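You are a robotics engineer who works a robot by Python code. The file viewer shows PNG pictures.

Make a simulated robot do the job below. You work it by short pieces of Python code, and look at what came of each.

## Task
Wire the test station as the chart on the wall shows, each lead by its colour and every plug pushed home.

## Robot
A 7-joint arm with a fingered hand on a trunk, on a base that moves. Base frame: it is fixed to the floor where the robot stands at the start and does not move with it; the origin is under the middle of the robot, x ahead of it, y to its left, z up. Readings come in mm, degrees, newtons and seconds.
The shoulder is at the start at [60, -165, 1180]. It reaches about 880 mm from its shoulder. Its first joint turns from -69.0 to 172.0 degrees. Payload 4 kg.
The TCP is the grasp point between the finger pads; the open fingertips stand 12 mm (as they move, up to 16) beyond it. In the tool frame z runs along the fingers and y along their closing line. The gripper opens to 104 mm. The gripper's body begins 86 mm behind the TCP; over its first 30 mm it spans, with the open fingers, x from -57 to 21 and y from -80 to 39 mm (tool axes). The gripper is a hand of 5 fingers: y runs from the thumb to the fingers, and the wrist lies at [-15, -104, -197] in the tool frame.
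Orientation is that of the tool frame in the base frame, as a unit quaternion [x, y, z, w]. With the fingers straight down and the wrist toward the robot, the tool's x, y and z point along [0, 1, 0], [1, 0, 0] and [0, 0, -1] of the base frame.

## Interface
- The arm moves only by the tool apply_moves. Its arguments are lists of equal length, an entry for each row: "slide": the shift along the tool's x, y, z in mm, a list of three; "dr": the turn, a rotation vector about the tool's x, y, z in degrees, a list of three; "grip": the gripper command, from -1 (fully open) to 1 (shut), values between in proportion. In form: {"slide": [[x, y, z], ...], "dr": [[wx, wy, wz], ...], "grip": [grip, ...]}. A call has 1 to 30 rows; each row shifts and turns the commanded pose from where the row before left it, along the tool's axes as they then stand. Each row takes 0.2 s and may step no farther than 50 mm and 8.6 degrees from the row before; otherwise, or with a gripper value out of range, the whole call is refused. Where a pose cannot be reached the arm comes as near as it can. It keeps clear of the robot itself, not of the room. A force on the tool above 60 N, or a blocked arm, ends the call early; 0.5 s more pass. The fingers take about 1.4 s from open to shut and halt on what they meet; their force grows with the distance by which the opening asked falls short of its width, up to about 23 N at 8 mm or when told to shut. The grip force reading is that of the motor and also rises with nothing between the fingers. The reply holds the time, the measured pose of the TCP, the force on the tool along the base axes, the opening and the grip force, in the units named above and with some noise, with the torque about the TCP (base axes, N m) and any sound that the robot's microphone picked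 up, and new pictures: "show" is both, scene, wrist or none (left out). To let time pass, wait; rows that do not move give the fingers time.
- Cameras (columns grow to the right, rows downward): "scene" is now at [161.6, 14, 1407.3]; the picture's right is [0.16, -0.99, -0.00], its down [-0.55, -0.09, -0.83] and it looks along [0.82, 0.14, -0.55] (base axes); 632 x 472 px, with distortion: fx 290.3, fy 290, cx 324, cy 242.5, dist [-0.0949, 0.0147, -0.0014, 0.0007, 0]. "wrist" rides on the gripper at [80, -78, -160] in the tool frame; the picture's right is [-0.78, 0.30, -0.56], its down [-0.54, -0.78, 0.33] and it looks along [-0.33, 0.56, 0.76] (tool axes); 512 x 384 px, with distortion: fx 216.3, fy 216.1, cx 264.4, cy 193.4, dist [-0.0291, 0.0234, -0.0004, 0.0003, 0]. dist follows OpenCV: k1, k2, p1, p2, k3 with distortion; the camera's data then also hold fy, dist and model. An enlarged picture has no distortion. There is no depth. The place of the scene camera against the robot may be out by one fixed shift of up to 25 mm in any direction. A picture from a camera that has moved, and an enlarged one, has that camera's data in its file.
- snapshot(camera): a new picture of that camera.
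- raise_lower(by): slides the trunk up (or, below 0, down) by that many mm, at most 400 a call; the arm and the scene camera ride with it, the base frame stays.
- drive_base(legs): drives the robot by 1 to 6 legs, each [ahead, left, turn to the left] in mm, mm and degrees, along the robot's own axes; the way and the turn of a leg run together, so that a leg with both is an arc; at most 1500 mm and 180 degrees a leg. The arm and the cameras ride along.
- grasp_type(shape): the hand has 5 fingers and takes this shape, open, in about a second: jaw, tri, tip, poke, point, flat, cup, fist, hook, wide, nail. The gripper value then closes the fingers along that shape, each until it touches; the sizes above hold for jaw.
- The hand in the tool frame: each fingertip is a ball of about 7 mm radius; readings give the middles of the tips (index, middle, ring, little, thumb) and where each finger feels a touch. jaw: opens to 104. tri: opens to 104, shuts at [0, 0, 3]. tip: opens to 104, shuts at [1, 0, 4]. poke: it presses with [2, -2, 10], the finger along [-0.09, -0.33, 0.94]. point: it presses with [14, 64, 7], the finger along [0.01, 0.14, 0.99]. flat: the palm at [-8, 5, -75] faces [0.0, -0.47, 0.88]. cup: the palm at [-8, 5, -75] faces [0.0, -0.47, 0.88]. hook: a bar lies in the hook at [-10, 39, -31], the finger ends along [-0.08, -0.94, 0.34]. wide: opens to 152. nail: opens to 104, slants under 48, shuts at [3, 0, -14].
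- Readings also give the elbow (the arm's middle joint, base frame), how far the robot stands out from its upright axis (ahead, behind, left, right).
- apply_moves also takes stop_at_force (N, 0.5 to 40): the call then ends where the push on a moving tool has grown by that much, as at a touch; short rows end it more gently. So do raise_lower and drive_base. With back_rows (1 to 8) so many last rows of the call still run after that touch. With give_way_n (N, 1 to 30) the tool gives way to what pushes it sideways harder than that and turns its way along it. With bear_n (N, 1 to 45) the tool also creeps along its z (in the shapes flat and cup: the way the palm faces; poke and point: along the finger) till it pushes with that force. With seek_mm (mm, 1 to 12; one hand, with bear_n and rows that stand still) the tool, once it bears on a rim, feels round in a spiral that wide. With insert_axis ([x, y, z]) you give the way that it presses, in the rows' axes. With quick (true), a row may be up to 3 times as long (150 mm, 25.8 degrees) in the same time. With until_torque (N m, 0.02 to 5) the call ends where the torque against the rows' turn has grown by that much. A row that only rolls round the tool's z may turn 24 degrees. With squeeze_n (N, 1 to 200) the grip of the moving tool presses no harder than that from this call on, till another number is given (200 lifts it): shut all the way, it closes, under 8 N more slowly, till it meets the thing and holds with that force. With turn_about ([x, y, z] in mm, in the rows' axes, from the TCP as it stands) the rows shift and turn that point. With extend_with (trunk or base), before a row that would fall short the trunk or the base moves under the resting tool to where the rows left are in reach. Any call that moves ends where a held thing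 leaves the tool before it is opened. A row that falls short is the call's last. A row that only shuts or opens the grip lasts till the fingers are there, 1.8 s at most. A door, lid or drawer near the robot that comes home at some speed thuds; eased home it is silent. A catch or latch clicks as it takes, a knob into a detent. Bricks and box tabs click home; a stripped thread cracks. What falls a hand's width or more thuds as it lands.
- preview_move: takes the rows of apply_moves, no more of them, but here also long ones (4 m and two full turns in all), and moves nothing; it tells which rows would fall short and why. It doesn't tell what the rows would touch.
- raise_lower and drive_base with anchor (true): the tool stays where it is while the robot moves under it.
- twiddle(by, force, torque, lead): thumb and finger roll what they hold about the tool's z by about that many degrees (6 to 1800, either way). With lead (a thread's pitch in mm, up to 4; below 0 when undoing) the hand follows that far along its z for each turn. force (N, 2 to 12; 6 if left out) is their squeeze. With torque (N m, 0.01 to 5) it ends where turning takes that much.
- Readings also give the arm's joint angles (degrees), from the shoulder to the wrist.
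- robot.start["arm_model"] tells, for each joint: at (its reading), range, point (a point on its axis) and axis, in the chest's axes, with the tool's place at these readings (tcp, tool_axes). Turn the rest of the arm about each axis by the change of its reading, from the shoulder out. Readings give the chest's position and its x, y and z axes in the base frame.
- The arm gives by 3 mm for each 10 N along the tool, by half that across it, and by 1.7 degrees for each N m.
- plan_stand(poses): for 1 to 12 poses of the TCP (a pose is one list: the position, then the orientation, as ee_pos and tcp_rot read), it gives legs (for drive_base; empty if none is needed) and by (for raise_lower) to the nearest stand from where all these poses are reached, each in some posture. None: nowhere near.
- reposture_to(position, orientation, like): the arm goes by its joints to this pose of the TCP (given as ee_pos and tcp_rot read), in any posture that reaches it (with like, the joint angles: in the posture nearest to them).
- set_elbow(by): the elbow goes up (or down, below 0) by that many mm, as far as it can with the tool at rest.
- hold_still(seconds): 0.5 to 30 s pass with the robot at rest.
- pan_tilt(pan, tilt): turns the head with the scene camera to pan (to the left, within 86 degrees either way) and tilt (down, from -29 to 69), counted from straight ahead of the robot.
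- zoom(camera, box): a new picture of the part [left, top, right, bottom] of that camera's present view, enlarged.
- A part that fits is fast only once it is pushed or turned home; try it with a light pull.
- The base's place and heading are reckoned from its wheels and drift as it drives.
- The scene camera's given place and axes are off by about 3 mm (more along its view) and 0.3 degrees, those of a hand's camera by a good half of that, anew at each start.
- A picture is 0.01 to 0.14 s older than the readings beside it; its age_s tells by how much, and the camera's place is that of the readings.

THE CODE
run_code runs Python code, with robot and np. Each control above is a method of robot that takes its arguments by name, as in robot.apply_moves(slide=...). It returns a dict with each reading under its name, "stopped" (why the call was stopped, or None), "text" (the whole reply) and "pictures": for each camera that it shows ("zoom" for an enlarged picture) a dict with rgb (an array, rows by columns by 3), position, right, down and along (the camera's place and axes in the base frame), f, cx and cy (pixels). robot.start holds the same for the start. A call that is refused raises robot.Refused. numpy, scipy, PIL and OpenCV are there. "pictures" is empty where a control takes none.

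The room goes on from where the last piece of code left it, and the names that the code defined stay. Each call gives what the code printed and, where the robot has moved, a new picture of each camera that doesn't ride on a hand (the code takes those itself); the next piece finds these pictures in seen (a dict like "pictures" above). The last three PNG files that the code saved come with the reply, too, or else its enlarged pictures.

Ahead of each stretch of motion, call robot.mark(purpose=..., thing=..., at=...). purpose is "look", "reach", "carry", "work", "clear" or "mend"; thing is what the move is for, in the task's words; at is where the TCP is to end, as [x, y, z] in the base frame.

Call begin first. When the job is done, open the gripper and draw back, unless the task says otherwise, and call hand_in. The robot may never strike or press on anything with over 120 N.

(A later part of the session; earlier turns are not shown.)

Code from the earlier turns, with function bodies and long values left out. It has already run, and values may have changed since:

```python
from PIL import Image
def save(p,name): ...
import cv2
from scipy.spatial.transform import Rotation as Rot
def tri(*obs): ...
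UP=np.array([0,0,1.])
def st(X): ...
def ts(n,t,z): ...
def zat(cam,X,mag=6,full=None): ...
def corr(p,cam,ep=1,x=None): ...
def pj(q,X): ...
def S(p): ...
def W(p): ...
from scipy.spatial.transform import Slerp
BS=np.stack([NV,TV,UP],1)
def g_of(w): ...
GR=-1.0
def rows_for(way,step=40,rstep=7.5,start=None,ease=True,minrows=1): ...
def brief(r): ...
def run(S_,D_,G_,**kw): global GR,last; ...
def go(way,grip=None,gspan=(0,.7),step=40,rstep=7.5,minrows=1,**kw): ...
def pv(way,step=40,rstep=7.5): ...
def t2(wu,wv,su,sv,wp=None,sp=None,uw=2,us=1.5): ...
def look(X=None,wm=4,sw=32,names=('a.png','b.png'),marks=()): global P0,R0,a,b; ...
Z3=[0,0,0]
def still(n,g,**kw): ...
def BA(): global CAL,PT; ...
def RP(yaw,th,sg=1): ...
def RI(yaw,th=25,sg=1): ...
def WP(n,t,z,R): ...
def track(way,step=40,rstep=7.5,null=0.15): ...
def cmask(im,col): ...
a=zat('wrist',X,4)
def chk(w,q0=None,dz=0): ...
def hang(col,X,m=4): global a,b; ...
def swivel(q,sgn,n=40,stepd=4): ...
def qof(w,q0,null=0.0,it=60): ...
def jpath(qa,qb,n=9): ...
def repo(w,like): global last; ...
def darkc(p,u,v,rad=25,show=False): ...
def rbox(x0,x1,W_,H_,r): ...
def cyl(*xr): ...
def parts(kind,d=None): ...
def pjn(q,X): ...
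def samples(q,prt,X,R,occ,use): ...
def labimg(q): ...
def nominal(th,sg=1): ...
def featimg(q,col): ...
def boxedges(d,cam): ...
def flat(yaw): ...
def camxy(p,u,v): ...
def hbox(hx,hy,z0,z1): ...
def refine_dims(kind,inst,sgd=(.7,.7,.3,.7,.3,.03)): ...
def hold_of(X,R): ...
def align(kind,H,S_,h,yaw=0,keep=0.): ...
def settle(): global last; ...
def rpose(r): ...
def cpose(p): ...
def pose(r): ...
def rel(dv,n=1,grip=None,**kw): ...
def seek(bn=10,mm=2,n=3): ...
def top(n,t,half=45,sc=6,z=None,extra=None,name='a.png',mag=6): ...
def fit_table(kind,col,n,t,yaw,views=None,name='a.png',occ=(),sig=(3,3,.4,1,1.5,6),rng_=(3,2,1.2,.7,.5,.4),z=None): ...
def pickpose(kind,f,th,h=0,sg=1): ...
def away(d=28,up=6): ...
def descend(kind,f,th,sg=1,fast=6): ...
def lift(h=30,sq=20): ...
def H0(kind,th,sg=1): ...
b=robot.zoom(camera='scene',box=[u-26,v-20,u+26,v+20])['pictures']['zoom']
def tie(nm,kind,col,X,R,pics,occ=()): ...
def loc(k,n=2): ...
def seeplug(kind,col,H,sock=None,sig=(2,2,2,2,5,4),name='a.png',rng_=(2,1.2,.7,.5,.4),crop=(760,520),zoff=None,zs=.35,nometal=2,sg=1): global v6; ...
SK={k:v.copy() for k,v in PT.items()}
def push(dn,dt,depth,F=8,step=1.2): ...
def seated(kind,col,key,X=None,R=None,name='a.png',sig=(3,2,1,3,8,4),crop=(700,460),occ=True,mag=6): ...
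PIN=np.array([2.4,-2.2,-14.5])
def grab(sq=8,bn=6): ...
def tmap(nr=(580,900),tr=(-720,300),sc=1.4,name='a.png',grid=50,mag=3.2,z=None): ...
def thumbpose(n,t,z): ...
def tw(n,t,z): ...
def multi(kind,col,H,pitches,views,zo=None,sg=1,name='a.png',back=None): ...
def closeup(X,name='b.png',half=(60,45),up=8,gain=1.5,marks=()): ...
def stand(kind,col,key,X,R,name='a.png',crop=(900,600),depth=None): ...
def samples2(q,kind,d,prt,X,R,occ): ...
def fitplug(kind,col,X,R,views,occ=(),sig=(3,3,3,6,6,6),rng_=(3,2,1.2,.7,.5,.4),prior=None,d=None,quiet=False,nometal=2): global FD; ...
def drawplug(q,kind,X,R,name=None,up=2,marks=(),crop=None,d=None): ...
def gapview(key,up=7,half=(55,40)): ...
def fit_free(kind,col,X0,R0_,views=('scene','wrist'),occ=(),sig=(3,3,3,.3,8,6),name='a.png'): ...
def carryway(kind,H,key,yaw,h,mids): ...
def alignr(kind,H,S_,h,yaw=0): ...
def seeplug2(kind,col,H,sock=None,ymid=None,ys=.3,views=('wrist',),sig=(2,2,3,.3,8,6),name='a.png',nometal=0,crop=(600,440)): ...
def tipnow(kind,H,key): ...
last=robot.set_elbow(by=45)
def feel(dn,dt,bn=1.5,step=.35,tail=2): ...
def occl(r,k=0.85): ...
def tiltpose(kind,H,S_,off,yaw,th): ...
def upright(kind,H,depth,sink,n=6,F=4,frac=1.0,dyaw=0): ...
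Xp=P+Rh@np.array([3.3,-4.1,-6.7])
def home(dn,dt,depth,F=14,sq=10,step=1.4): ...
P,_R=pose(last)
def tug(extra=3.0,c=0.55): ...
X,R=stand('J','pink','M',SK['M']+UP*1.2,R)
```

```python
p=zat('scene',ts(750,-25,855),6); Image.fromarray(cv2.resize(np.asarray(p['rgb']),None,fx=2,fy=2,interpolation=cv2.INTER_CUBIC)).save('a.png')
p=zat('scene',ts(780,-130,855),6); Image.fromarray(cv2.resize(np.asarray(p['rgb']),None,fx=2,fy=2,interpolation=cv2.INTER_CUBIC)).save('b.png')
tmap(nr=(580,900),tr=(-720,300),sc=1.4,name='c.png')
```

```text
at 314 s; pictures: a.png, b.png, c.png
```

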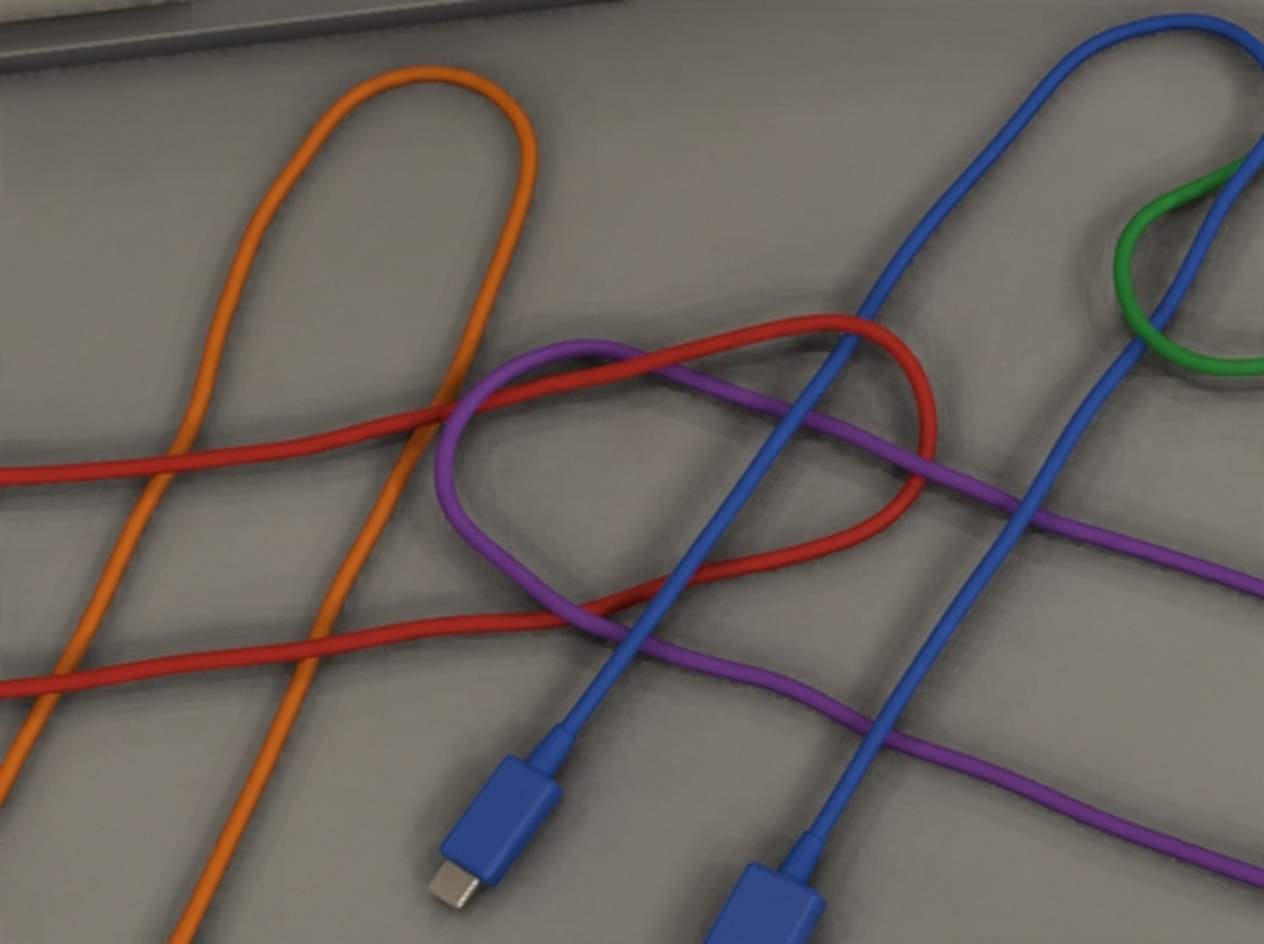

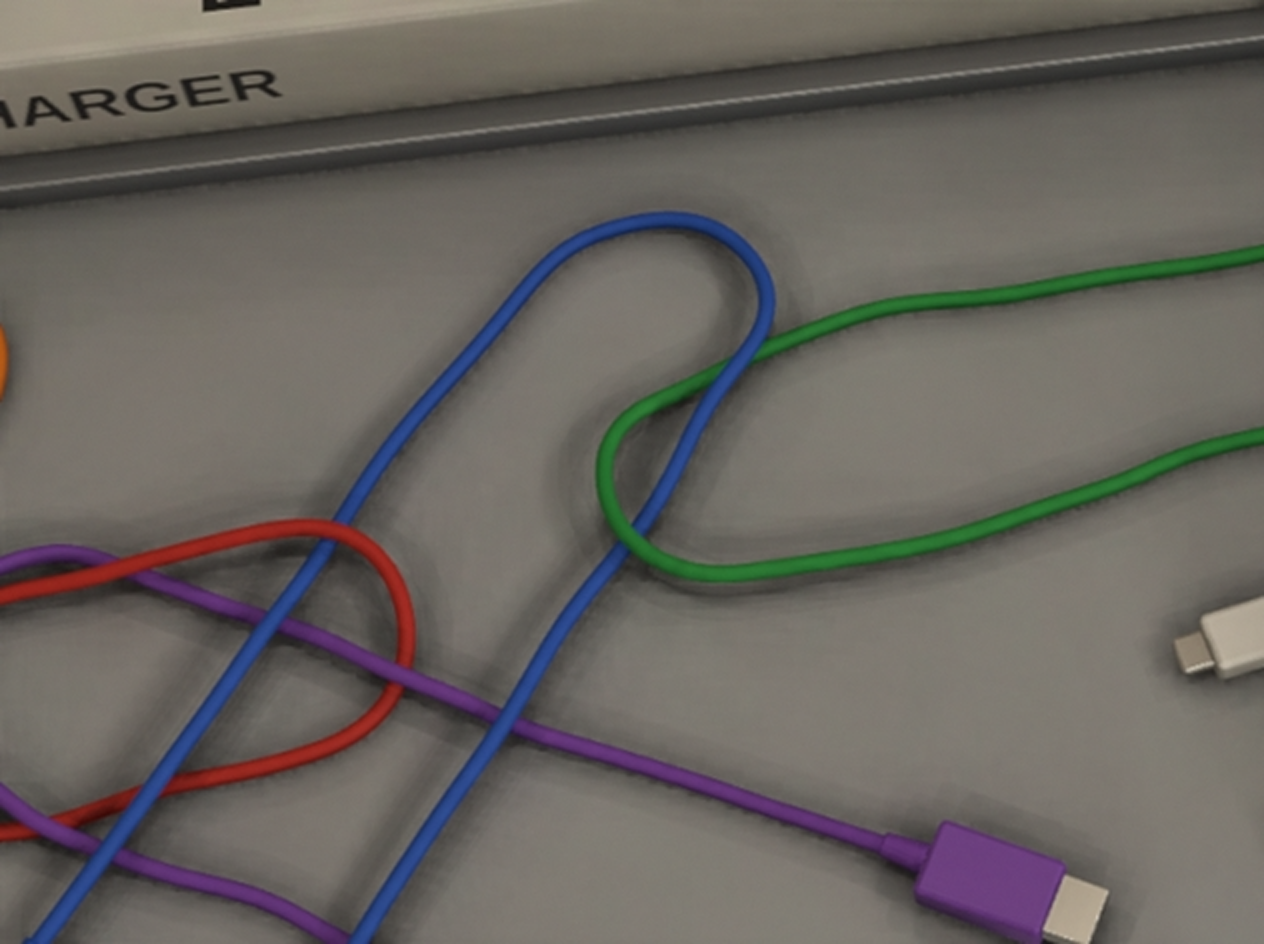

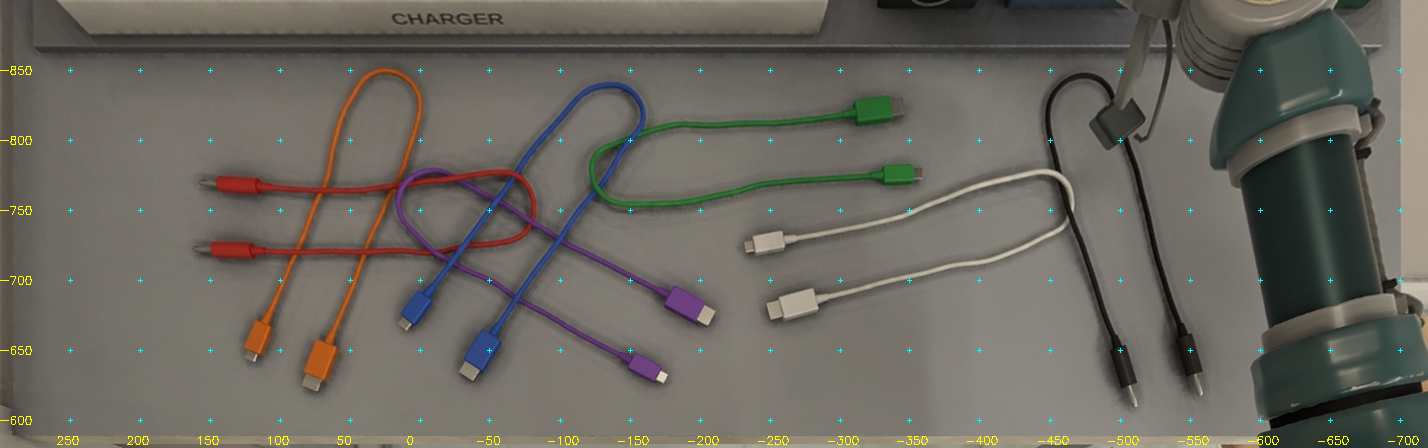

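```python
f=fit_table('C','green',775,-351,272)
TH=20
w3=pickpose('C',f,TH,40)
Rn=pose(last)[1]; sl=Slerp([0,1],Rot.from_matrix([Rn,w3[1]]))
way=[away(30,6),WP(850,-365,985,sl(.45).as_matrix()),WP(790,-345,945,sl(.88).as_matrix()),w3]
track(way); pv(way)
```

```text
fit d [1.3 0.6 0.  0.2 0.2 0.3] n 109 med 0.31 px
green C [ 775.6 -352.3  854.6] yaw 272.3 pitch -0.2 roll 0.2
0 [ 950. -355.  959.] [  -4.   36.    7.   93.  102.  -39. -148.] e0 0 wr [ 777. -479. 1028.] el [ 459. -513. 1027.]
3 [ 895. -360.  969.] [ -10.   42.   12.  103.   92.  -50. -134.] e0 0 wr [ 753. -491. 1082.] el [ 439. -548. 1053.]
6 [ 873. -361.  973.] [   0.   56.    1.  103.   90.  -67. -125.] e0 0 wr [ 792. -479. 1145.] el [ 492. -587. 1111.]
9 [ 848. -358.  973.] [  22.   62.  -22.  100.   90.  -84. -121.] e0 0 wr [ 834. -435. 1182.] el [ 554. -589. 1152.]
12 [ 815. -351.  955.] [  44.   59.  -49.   97.   89.  -98. -119.] e0 0 wr [ 862. -367. 1174.] el [ 609. -565. 1174.]
15 [ 784. -344.  920.] [  61.   51.  -80.   89.   91. -105. -120.] e0 0 wr [ 874. -288. 1117.] el [ 665. -519. 1194.]
17 [ 773. -342.  884.] [  66.   44.  -96.   83.   94. -104. -122.] e0 0 wr [ 874. -256. 1064.] el [ 691. -483. 1197.]
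17 rows: every row is in reach
fingertips at the last pose, as now bent (base frame): [[823.0, -118.0, 895.0], [832.0, -90.0, 923.0], [830.0, -72.0, 925.0], [826.0, -59.0, 927.0], [850.0, -107.0, 896.0]]
at 314 s; pictures: scene, a.png
```

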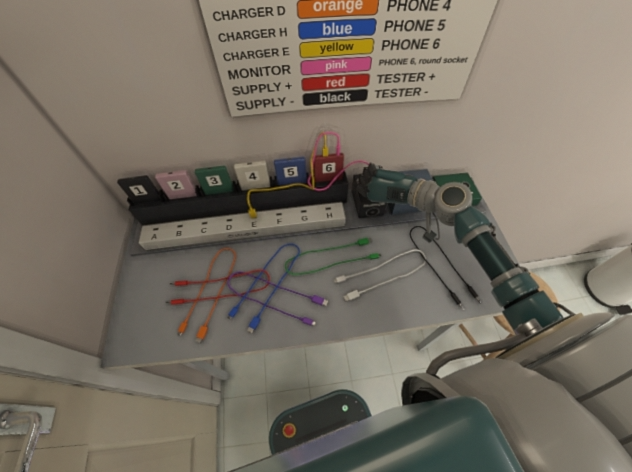

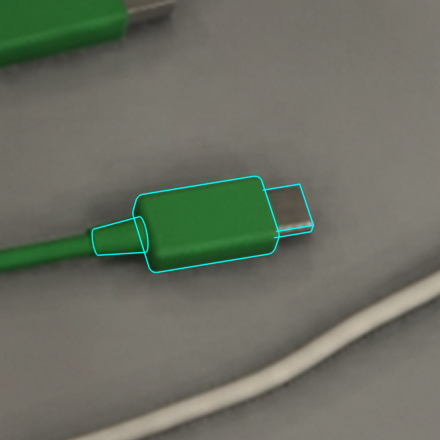

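```python
robot.mark(purpose='reach',thing='small plug of the green lead',at=pickpose('C',f,TH,0)[0].tolist())
r=go(way,grip=g_of(21),gspan=(0,.3)); settle()
f2=fit_table('C','green',*f,views=['wrist'],occ=occl(last))
p=zat('scene',SK['M']+UP*10,6); save(p,'b.png')
```

```text
t 317.7 tcp [ 769.3 -345.   883.2] F [-0.1 -0.7  0. ] w 19.8 ff 0.0 q [54, 44, -77, 84, 83, -113, -122] stopped None
   | joints allow a turn about the tool's z of: [220.0, -70.0]
   rows 17 err [-3.7 -3.4 -1. ] [-0.5  0.3  0.5]
fit d [-1.8  2.4 -0.3  0.8 -0.3 -1.4] n 75 med 0.44 px
green C [ 777.9 -350.4  854.3] yaw 271.0 pitch 0.3 roll 0.8
at 318 s; pictures: scene, a.png, b.png
```

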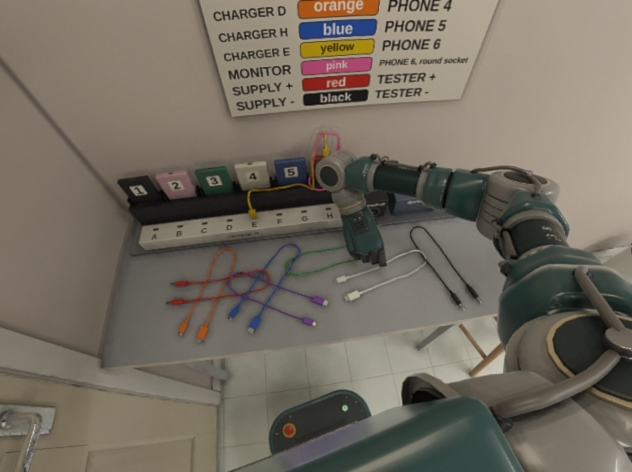

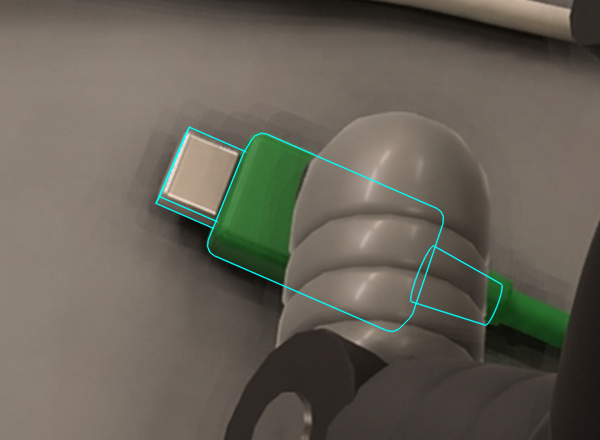

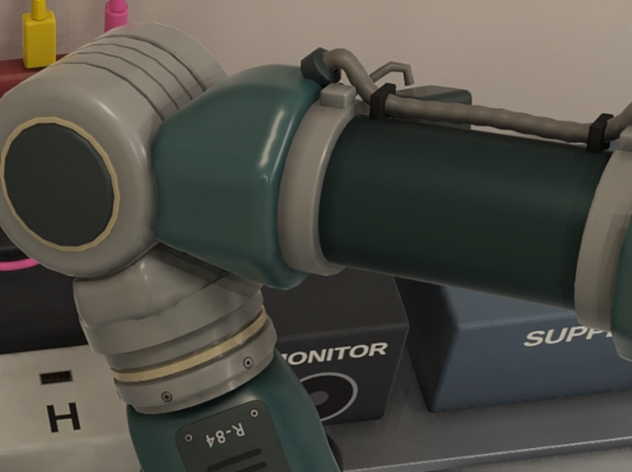

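```python
w=pickpose('C',f2,TH,6); pv([w,pickpose('C',f2,TH,-2)],step=14)
r=go([w],step=14); settle()
f3=fit_table('C','green',*f2,views=['wrist'],occ=occl(last))
P,Rh=pose(last); print('to go',st(pickpose('C',f3,TH,0)[0]-P))
closeup(P+Rh@PIN,'b.png',half=(130,90),up=4,gain=1.4)
```

```text
3 rows: every row is in reach
fingertips at the last pose, as now bent (base frame): [[824.0, -113.0, 853.0], [838.0, -85.0, 881.0], [835.0, -67.0, 884.0], [832.0, -55.0, 886.0], [857.0, -101.0, 855.0]]
t 319.1 tcp [ 774.8 -340.5  849.2] F [-0.4  0.1  0.7] w 19.8 ff 0.0 q [55, 42, -83, 78, 85, -107, -124] stopped None
   | joints allow a turn about the tool's z of: [290.0, -70.0]
   rows 3 err [-0.7 -0.9 -1. ] [ 0.1  0.2 -0.3]
fit d [ 0.  -0.1 -0.2  1.4  0.5  1. ] n 118 med 0.52 px
green C [ 777.8 -350.4  854.3] yaw 272.0 pitch -0.5 roll 1.4
to go [ 0.5  0.4 -5.4]
at 320 s; pictures: scene, a.png, b.png
```

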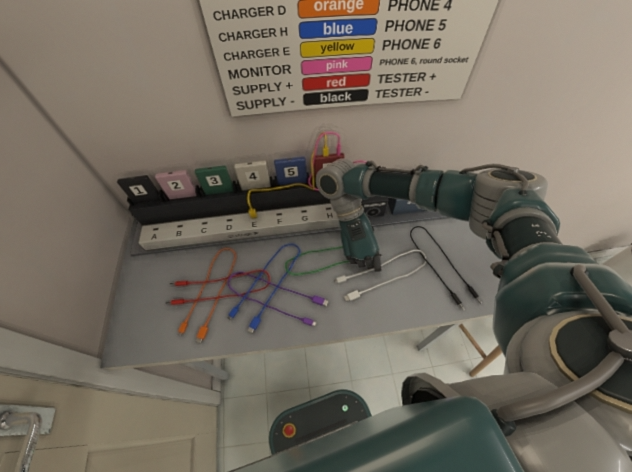

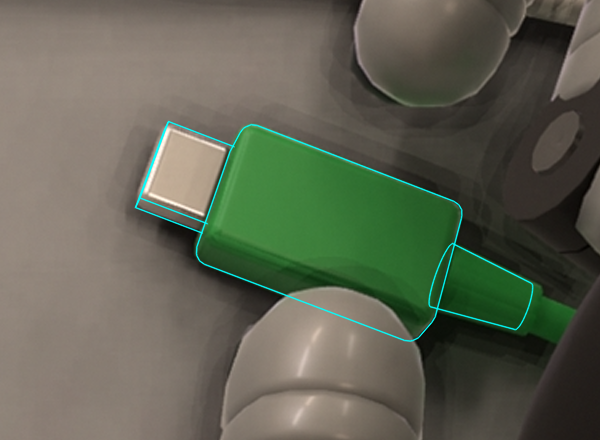

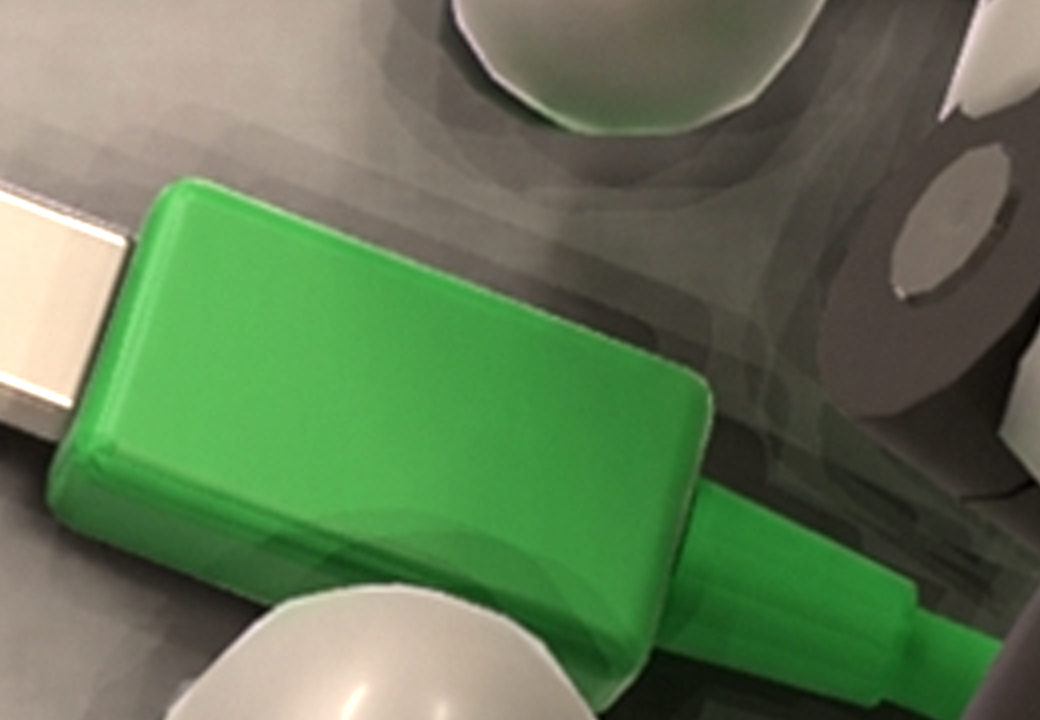

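```python
def touchdown(kind,f,th,yb=1.0):
    P,Rh=pose(last); d=pickpose(kind,f,th,0)[0]+Rh[:,1]*yb-P; dz=d[2]; d[2]=0
    n=int(np.ceil((-dz+4)/1.7)); L=[d*.6-UP*1.5,d*.4-UP*1.7]+[-UP*1.7]*(n-2)
    return run([Rh.T@l for l in L],[Z3]*len(L),[GR]*len(L),stop_at_force=3)
touchdown('C',f3,TH)
grab(7,4); settle(); print(last['touch'],last['gripper_width'])
Hg=seeplug2('C','green',H0('C',TH),ys=0,sig=(2,2,1,3,3,4),name='b.png')
robot.mark(purpose='carry',thing='green lead out of the tangle, small plug to Phone 1',at=(SK['P1']+UP*20).tolist())
r=rel((0,3,22),3,squeeze_n=9); settle(); print(last['touch'],last['gripper_width'])
H=seeplug2('C','green',Hg,ys=0,sig=(1,1,.7,5,8,4))
```

```text
t 320.9 tcp [ 774.7 -340.4  847.8] F [-0.6  0.1  1.2] w 20.9 ff 0.0 q [55, 42, -83, 78, 85, -107, -124] stopped stopped in row 4: the force on the tool changed by as much as was asked; the commanded pose now lies on the row's line, as far along as the tool got
   | touch: [-, -, -, -, [-3.1, -39.0, -12.4]]
   | joints allow a turn about the tool's z of: [290.0, -70.0]
   | stopped in row 4: the force on the tool changed by as much as was asked; the commanded pose now lies on the row's line, as far along as the tool got
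t 322.8 tcp [ 775.6 -339.8  846.8] F [ 1.1 -0.5  4.6] w 6.7 ff 7.1 q [55, 41, -82, 78, 85, -107, -124] stopped None
   | mean force: [1.04, -0.5, 4.78]
   | touch: [[0.2, 4.2, -8.0], -, -, -, [0.0, -8.5, -7.6]]
   | joints allow a turn about the tool's z of: [290.0, -70.0]
[[2.6, 9.2, -12.8], [-8.0, -4.2, -56.1], [-23.3, -7.5, -62.7], [-36.0, -7.1, -68.6], [2.8, -13.9, -15.1]]
[[-0.4, 3.6, -7.9], None, None, None, [-0.4, -7.7, -8.3]] 6.7
fit d [-0.1 -2.6  1.3  9.4 -0.5 -2. ] n 115 med 0.49 px
in tool [13.  -5.4 -4.7] at pinch [-0.4 -4.9 -9.7] axis [53.7 -2.  19.9] tip in tool [19.  -5.6 -2.5] | tip [ 781.5 -356.8  855.6] axis n,t deg [  2.8 -57.2] 
t 324.4 tcp [ 774.4 -337.8  866.9] F [0.6 0.1 0. ] w 6.2 ff 9.1 q [60, 43, -88, 81, 89, -106, -122] stopped None
   | touch: [[0.2, 3.2, -7.8], -, -, -, [-0.2, -7.9, -7.3]]
   | joints allow a turn about the tool's z of: [220.0, -70.0]
[[0.2, 3.8, -7.9], None, None, None, [0.3, -7.9, -8.3]] 6.2
fit d [ 0.5 -0.1  0.8  3.2 -0.3 -1.9] n 114 med 0.41 px
in tool [13.3 -5.6 -3.8] at pinch [ 0.2 -4.7 -8.6] axis [53.6 -4.  19.8] tip in tool [19.2 -6.1 -1.6] | tip [ 781.4 -354.3  875.7] axis n,t deg [  4.8 -57.1]
at 325 s; pictures: scene, b.png, a.png
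```

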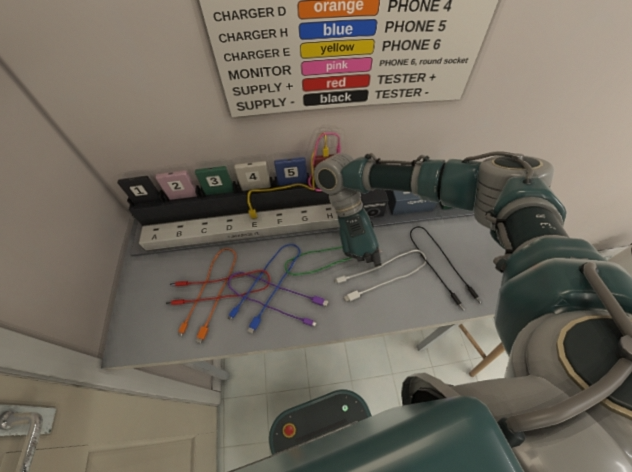

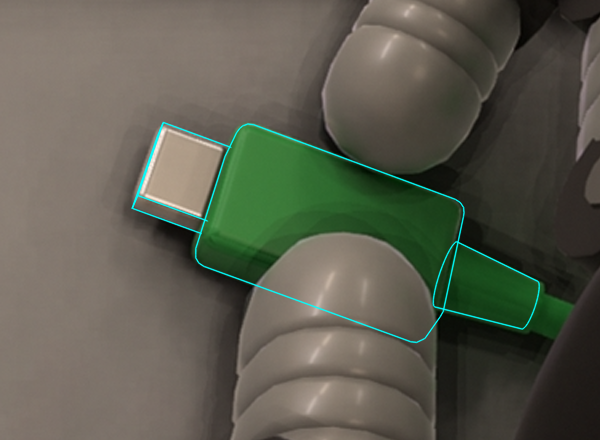

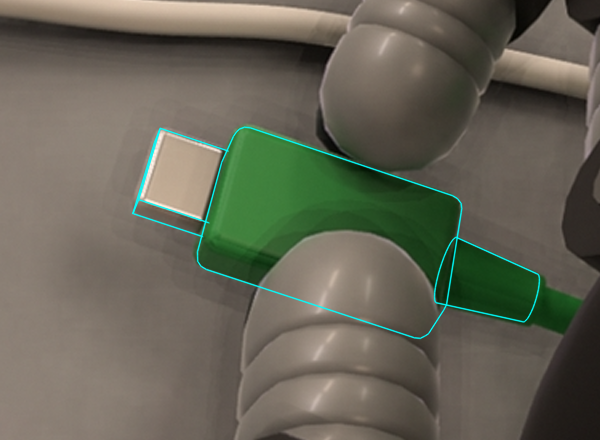

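```python
P,Rh=pose(last)
robot.mark(purpose='mend',thing='regrip small plug of the green lead',at=(P+BS@np.array([2,-26,-22.])).tolist())
r=go([(P+BS@np.array([2,-27,-15.]),Rh)],step=12)
r=rel((0,0,-9),5,stop_at_force=2.5)
r=still(1,g_of(17))
r=rel((0,0,-6),4,stop_at_force=3); settle(); print(last['touch'])
Ph,Rh=pose(last); Xp=Ph+Rh@H[0]
f3=fit_table('C','green',*st(Xp)[:2],274,views=['wrist'],occ=occl(last)); print('to go',st(pickpose('C',f3,TH,0)[0]-Ph))
```

```text
t 326.0 tcp [ 776.6 -364.5  851.5] F [-0.2  0.4  0.3] w 6.2 ff 8.8 q [58, 44, -88, 78, 87, -104, -126] stopped None
   | touch: [[0.5, 4.3, -8.0], -, -, -, [-0.3, -8.3, -7.7]]
   | joints allow a turn about the tool's z of: [230.0, -70.0]
   rows 3 err [-0.6 -0.7 -1.2] [ 0.   0.1 -0.1]
t 327.4 tcp [ 777.7 -365.2  846.7] F [0.5 0.8 0.2] w 6.3 ff 9.3 q [58, 44, -88, 78, 87, -104, -126] stopped stopped in row 5: the force on the tool changed by as much as was asked; the commanded pose now lies on the row's line, as far along as the tool got
   | touch: [[-0.4, 3.7, -7.6], -, -, -, [-0.4, -7.7, -8.0]]
   | joints allow a turn about the tool's z of: [230.0, -70.0]
   | stopped in row 5: the force on the tool changed by as much as was asked; the commanded pose now lies on the row's line, as far along as the tool got
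t 328.7 tcp [ 777.6 -365.3  846.9] F [-0.9 -0.5 -0.1] w 16.9 ff 0.1 q [58, 44, -88, 78, 87, -104, -126] stopped None
   | mean force: [0.12, 0.15, -0.04]
   | joints allow a turn about the tool's z of: [230.0, -70.0]
t 330.2 tcp [ 777.7 -364.1  844.7] F [-0.7 -0.8  1. ] w 17.7 ff 0.1 q [58, 44, -88, 77, 87, -104, -126] stopped stopped in row 4: the force on the tool changed by as much as was asked; the commanded pose now lies on the row's line, as far along as the tool got
   | joints allow a turn about the tool's z of: [230.0, -70.0]
   | stopped in row 4: the force on the tool changed by as much as was asked; the commanded pose now lies on the row's line, as far along as the tool got
Traceback (most recent call last):
  File "code171", line 6, in <module>
    r=rel((0,0,-6),4,stop_at_force=3); settle(); print(last['touch'])
                                                       ~~~~^^^^^^^^^
KeyError: 'touch'
at 331 s; pictures: scene
```

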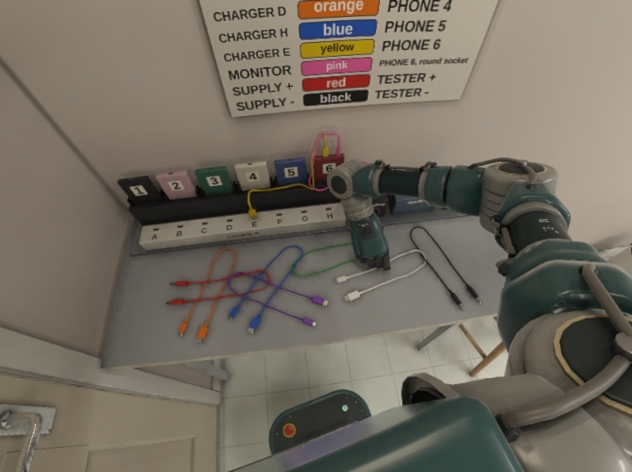

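```python
Ph,Rh=pose(last); Xp=Ph+Rh@H[0]
f3=fit_table('C','green',*st(Xp)[:2],274,views=['wrist'],occ=occl(last)); print('to go',st(pickpose('C',f3,TH,0)[0]-Ph), last['fingertips'])
```

```text
fit d [-4.2 -0.4 -0.3  1.  -0.5  0.2] n 113 med 0.42 px
green C [ 782.7 -370.9  854.2] yaw 274.2 pitch 0.5 roll 1.0
to go [ 2.2  3.7 -0.5] [[3.2, 16.2, -14.2], [-7.1, -3.6, -48.1], [-25.1, -6.9, -55.4], [-36.0, -8.5, -61.3], [1.8, -15.9, -15.6]]
at 331 s; pictures: a.png
```

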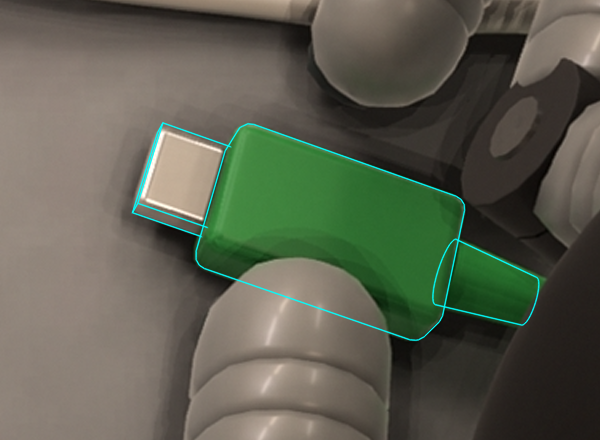

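```python
r=rel((1.2,3.4,0.2),1)
grab(7,4); settle(); print(last.get('touch'),last['gripper_width'])
Hg=seeplug2('C','green',H0('C',TH),ys=0,sig=(2,2,1,2,3,4),name='b.png')
robot.mark(purpose='carry',thing='green lead out of the tangle, small plug to Phone 1',at=(SK['P1']+UP*20).tolist())
r=rel((0,5,24),3,squeeze_n=8); settle(); print(last.get('touch'),last['gripper_width'])
H=seeplug2('C','green',Hg,ys=0,sig=(1,1,.7,4,8,4))
```

```text
t 331.4 tcp [ 777.9 -362.6  843.7] F [-0.8 -1.1  4. ] w 16.0 ff 0.1 q [58, 43, -88, 77, 87, -104, -126] stopped None
   | joints allow a turn about the tool's z of: [230.0, -70.0]
t 333.1 tcp [ 778.6 -361.9  843.8] F [0.2 0.2 3.8] w 8.5 ff 6.6 q [58, 43, -88, 77, 87, -104, -126] stopped None
   | mean force: [-1.02, 0.21, 3.19]
   | touch: [[-0.1, 5.4, -9.3], -, -, -, [1.2, -7.6, -10.8]]
   | joints allow a turn about the tool's z of: [230.0, -70.0]
[[3.6, 10.8, -14.0], [-8.2, -2.8, -54.8], [-24.9, -6.4, -62.2], [-36.2, -7.9, -68.3], [2.4, -13.7, -15.0]]
[[0.1, 4.8, -9.3], None, None, None, [1.0, -6.8, -9.8]] 8.1
fit d [-0.7 -1.   0.8  4.6 -0.8 -2.4] n 113 med 0.55 px
in tool [12.8 -3.8 -5.4] at pinch [  0.6  -3.2 -10. ] axis [53.6 -2.4 20.2] tip in tool [18.7 -4.1 -3.1] | tip [ 782.9 -378.3  853.3] axis n,t deg [  3.1 -57.2] 
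t 334.5 tcp [ 778.  -356.1  866.1] F [ 0.8  0.2 -0.5] w 7.4 ff 7.7 q [59, 44, -87, 80, 88, -106, -124] stopped None
   | touch: [[-0.7, 4.4, -8.5], -, -, -, [0.0, -7.4, -9.2]]
   | joints allow a turn about the tool's z of: [220.0, -70.0]
[[0.1, 5.5, -9.6], None, None, None, [-0.6, -6.1, -8.6]] 7.4
fit d [0.1 0.3 0.  5.8 1.1 1.8] n 110 med 0.48 px
in tool [12.9 -3.5 -5.3] at pinch [ -0.2  -3.4 -10. ] axis [53.9 -0.5 19.4] tip in tool [18.9 -3.6 -3.2] | tip [ 781.8 -372.8  875.4] axis n,t deg [  1.3 -57.3]
at 335 s; pictures: scene, b.png, a.png
```

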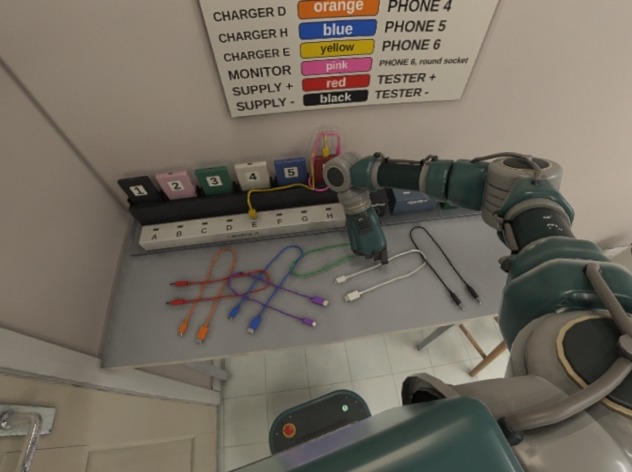

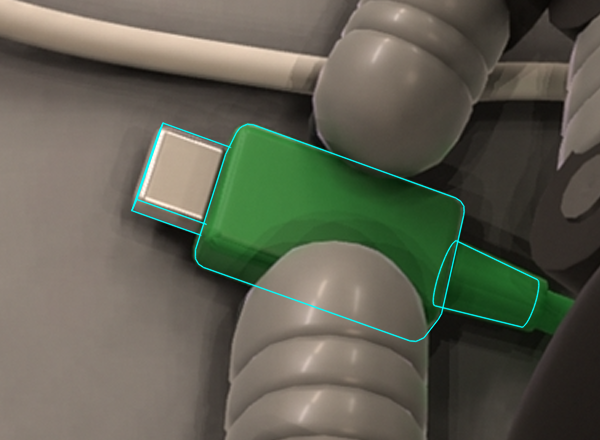

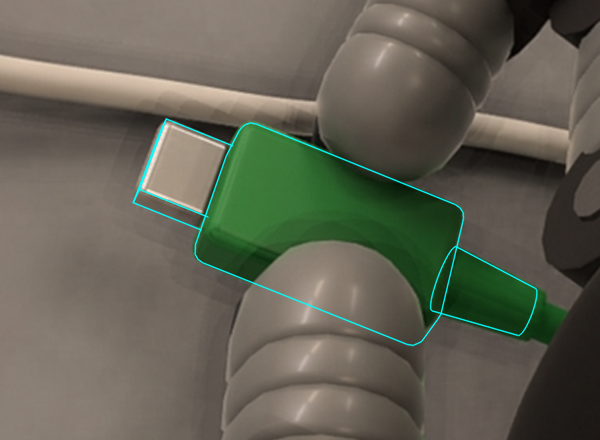

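```python
way=[WP(772,-295,960,RP(272,20)),WP(775,-175,1085,RP(258,20)),WP(765,-50,1215,RP(228,20)),WP(735,45,1315,RP(200,20))]
track(way,step=28); pv(way,step=28)
```

```text
0 [ 778. -356.  866.] [  62.   44.  -92.   79.   91. -104. -125.] e0 0 wr [ 882. -273. 1046.] el [ 684. -486. 1183.]
3 [ 771. -314.  926.] [  74.   43. -100.   87.  101. -104. -117.] e0 0 wr [ 873. -229. 1106.] el [ 706. -475. 1227.]
6 [ 770. -258.  990.] [  83.   38. -103.   89.  112. -104. -107.] e0 0 wr [ 878. -181. 1170.] el [ 727. -447. 1267.]
9 [ 772. -196. 1051.] [  89.   32. -102.   85.  123. -105.  -97.] e0 0 wr [ 889. -134. 1231.] el [ 742. -411. 1297.]
12 [ 771. -136. 1113.] [  93.   27.  -96.   81.  131. -104.  -82.] e0 0 wr [ 898.  -99. 1293.] el [ 749. -382. 1316.]
15 [ 766.  -76. 1174.] [  94.   22.  -87.   76.  134. -102.  -65.] e0 0 wr [ 898.  -71. 1354.] el [ 752. -356. 1326.]
18 [ 754.  -17. 1235.] [ 95.  18. -78.  74. 132. -97. -44.] e0 0 wr [ 883.  -48. 1415.] el [ 754. -331. 1335.]
21 [ 735.   37. 1292.] [ 97.  14. -70.  75. 127. -90. -24.] e0 0 wr [ 851.  -28. 1472.] el [ 752. -307. 1349.]
22 [ 732.   46. 1301.] [ 97.  13. -68.  75. 125. -90. -20.] e0 0 wr [ 844.  -24. 1481.] el [ 752. -302. 1350.]
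22 rows: every row is in reach
fingertips at the last pose, as now bent (base frame): [[684.0, 259.0, 1313.0], [712.0, 265.0, 1352.0], [728.0, 275.0, 1353.0], [739.0, 281.0, 1354.0], [698.0, 241.0, 1315.0]]
at 335 s; pictures: scene
```

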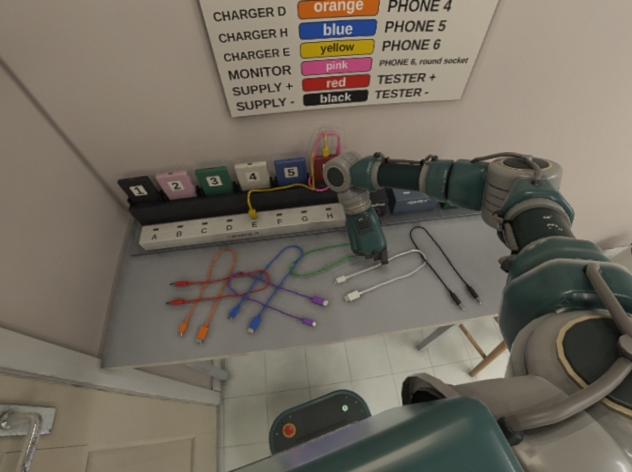

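```python
r=go(way[:3],step=28)
p=zat('scene',ts(790,-130,880),2.5); Image.fromarray(cv2.resize(np.asarray(p['rgb']),None,fx=1.6,fy=1.6,interpolation=cv2.INTER_CUBIC)).save('a.png')
```

```text
t 339.2 tcp [ 761.3  -49.1 1200.9] F [ 0.3 -0.4  0.3] w 7.4 ff 7.5 q [99, 20, -91, 76, 139, -96, -60] stopped None
   | touch: [[-0.2, 5.1, -9.0], -, -, -, [1.1, -7.6, -8.6]]
   | joints allow a turn about the tool's z of: [230.0, -40.0]
   rows 17 err [-0.3  1.3  0.3] [ 0.1 -0.   0.1]
at 340 s; pictures: scene, a.png
```

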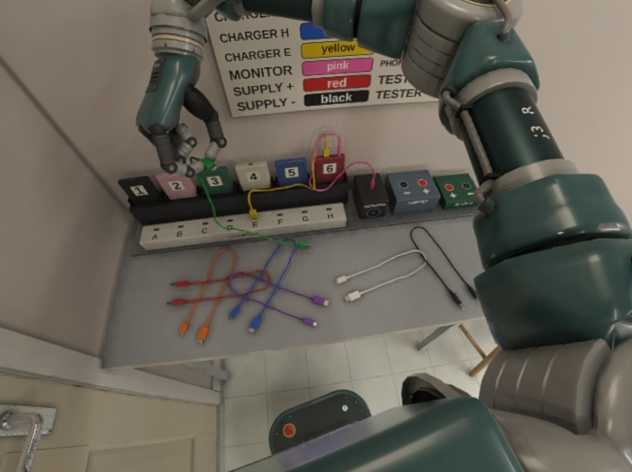

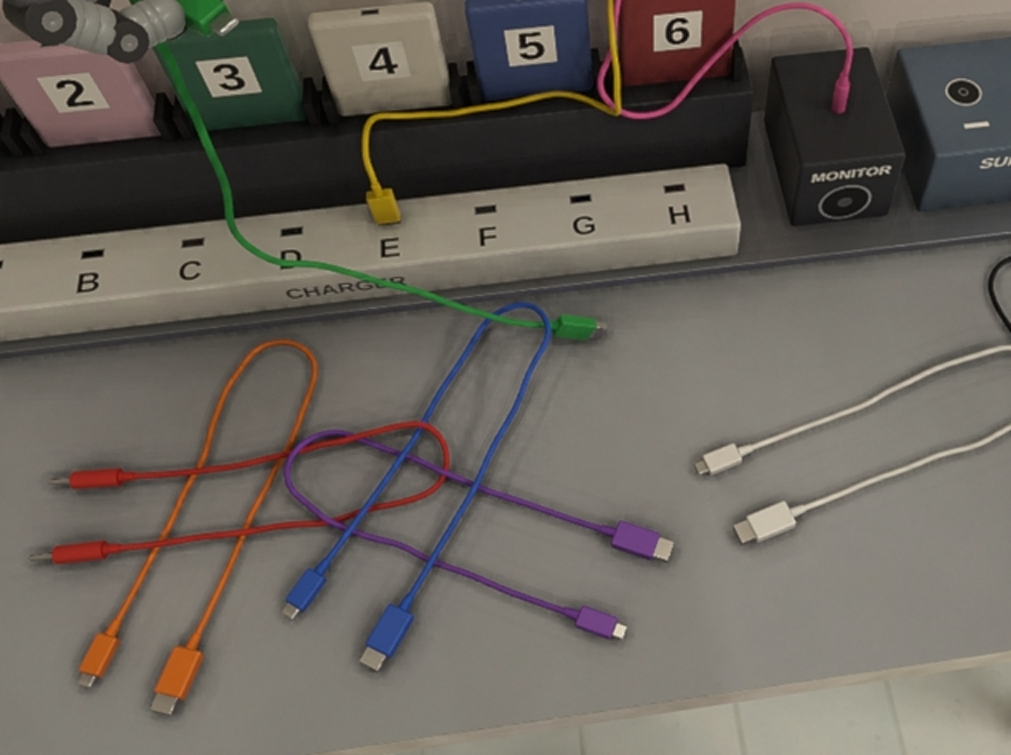

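```python
r=go([WP(755,-5,1270,RP(213,20)),way[3]],step=16)
p=zat('scene',ts(790,-60,900),2.5); Image.fromarray(cv2.resize(np.asarray(p['rgb']),None,fx=1.6,fy=1.6,interpolation=cv2.INTER_CUBIC)).save('a.png')
```

```text
t 341.9 tcp [ 732.8   48.4 1297.5] F [ 0.5  0.6 -0.2] w 7.4 ff 7.8 q [110, 15, -90, 76, 143, -79, -29] stopped None
   | touch: [[-0.8, 5.0, -7.7], -, -, -, [-0.5, -8.1, -10.2]]
   | joints allow a turn about the tool's z of: [150.0, -50.0]
   rows 9 err [ 1.   2.1 -3.2] [-0.2 -0.4  0.1]
at 342 s; pictures: scene, a.png
```

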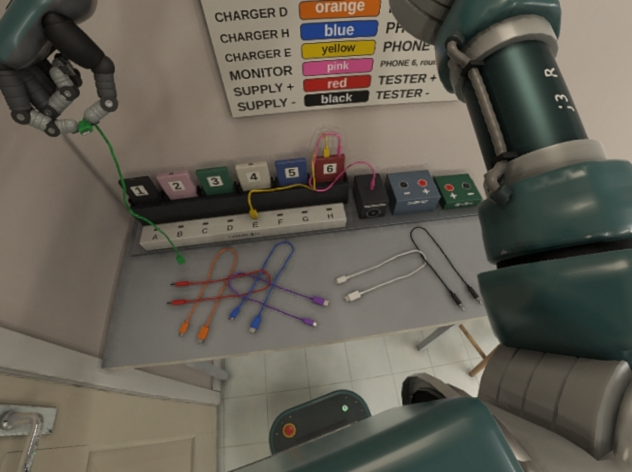

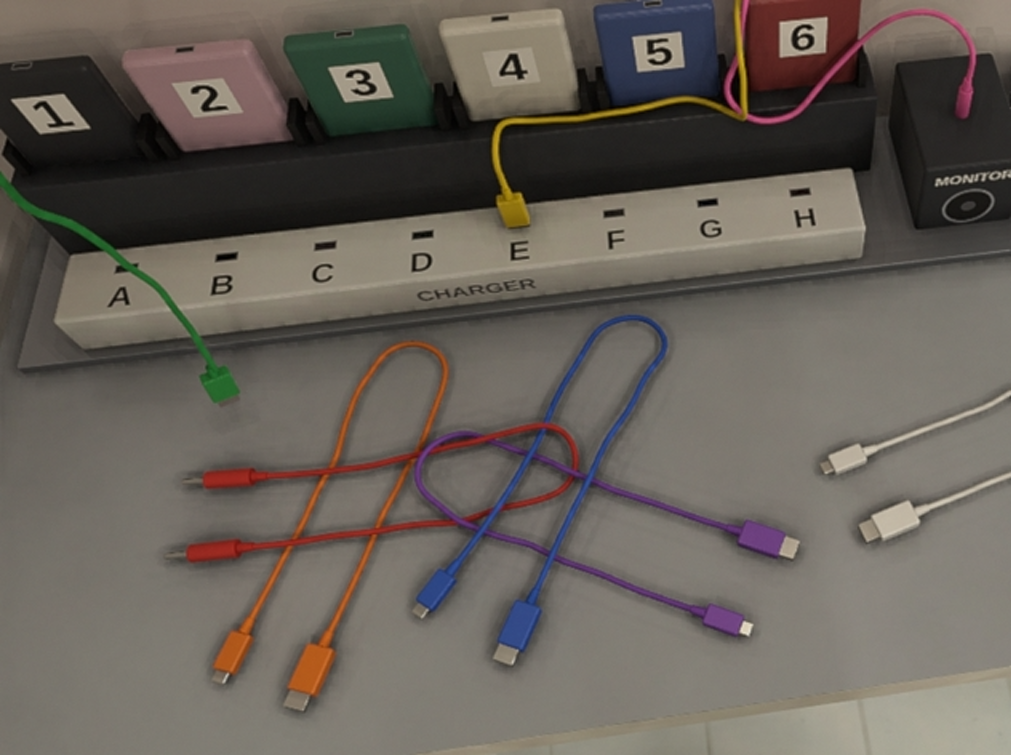

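```python
Xh=hang('green',ts(780,90,900),4)
P,Rh=pose(last); print('pin',st(P+Rh@PIN))
H=seeplug2('C','green',H,ys=0,sig=(1,1,.7,4,8,4),name='c.png')
```

```text
[(389, 0), (377, 214)] [ 749.    99.4 1026.5] [81.5, 81.5]
pin [ 735.9   47.1 1311.8]
fit d [-0.3  0.4 -0.7 -1.  10.3 -0.7] n 108 med 0.58 px
in tool [12.8 -3.  -6. ] at pinch [-0.7 -3.2 -8.3] axis [56.5  0.6  9.5] tip in tool [19.1 -3.  -5. ] | tip [ 718.4   39.9 1308.4] axis n,t deg [-53.2 -18.7]
at 347 s; pictures: a.png, b.png, c.png
```

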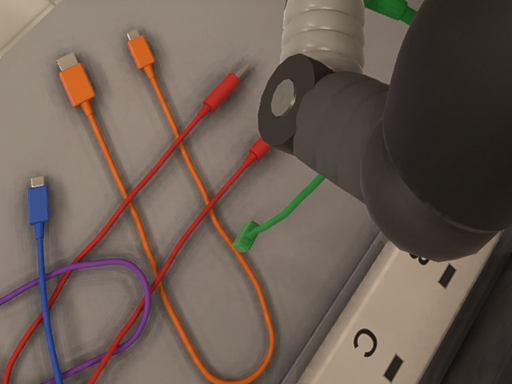

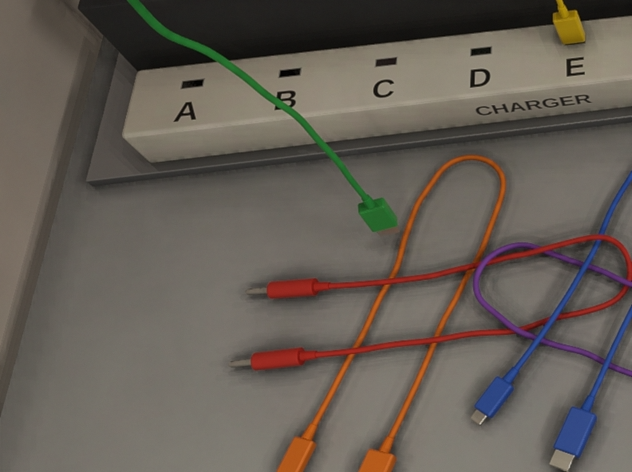

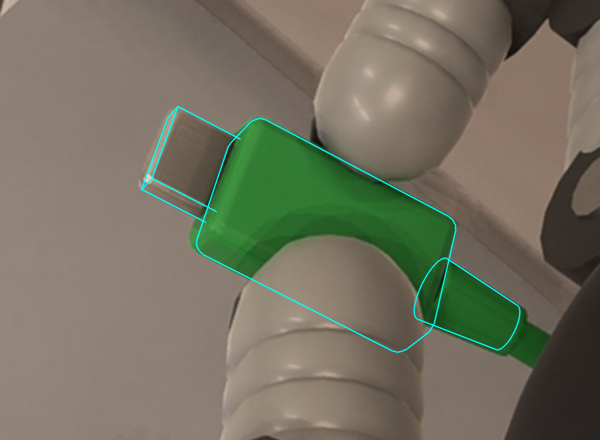

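```python
Xh,e=tri((W(a),247,238),(S(b),377,214)); print(st(Xh),e)
for dp in (0,6,12):
    Ht=(H[0]+[0,0,-dp*.23],H[1]@Rot.from_euler('y',dp,degrees=True).as_matrix())
    Hn=seeplug2('C','green',Ht,ys=0,sig=(1,.7,1,8,8,3),name='c%d.png'%dp); print(np.degrees(Rot.from_matrix(nominal(0).T@Hn[1]).as_euler('yzx')))
```

```text
[793.6  67.6 889.4] [0.0, 0.0]
fit d [ 0.1 -0.3 -0.4  0.1  0.4 -0.4] n 109 med 0.59 px
in tool [12.9 -3.2 -6.4] at pinch [-0.7 -3.3 -8.6] axis [56.6  0.3  9. ] tip in tool [19.3 -3.2 -5.4] | tip [ 718.4   39.6 1308.9] axis n,t deg [-53. -19.] 
[-8.9  1.8  9.4]
fit d [ 0.5 -0.6  0.3  0.9 -5.5 -0.3] n 108 med 0.59 px
in tool [13.2 -3.6 -7.2] at pinch [-0.7 -3.7 -9.3] axis [56.6  0.4  8.9] tip in tool [19.6 -3.6 -6.2] | tip [ 718.5   39.3 1309.7] axis n,t deg [-53.  -18.9] 
[-8.7  2.  10.1]
fit d [  0.7  -0.8   1.1   1.7 -10.8  -0.6] n 107 med 0.52 px
in tool [13.5 -4.  -7.9] at pinch [-0.7 -4.  -9.9] axis [56.7  0.1  8.2] tip in tool [19.9 -4.  -7. ] | tip [ 718.7   38.9 1310.6] axis n,t deg [-52.8 -19.1] 
[-8.1  1.6 10.9]
at 347 s; pictures: c0.png, c6.png, c12.png
```

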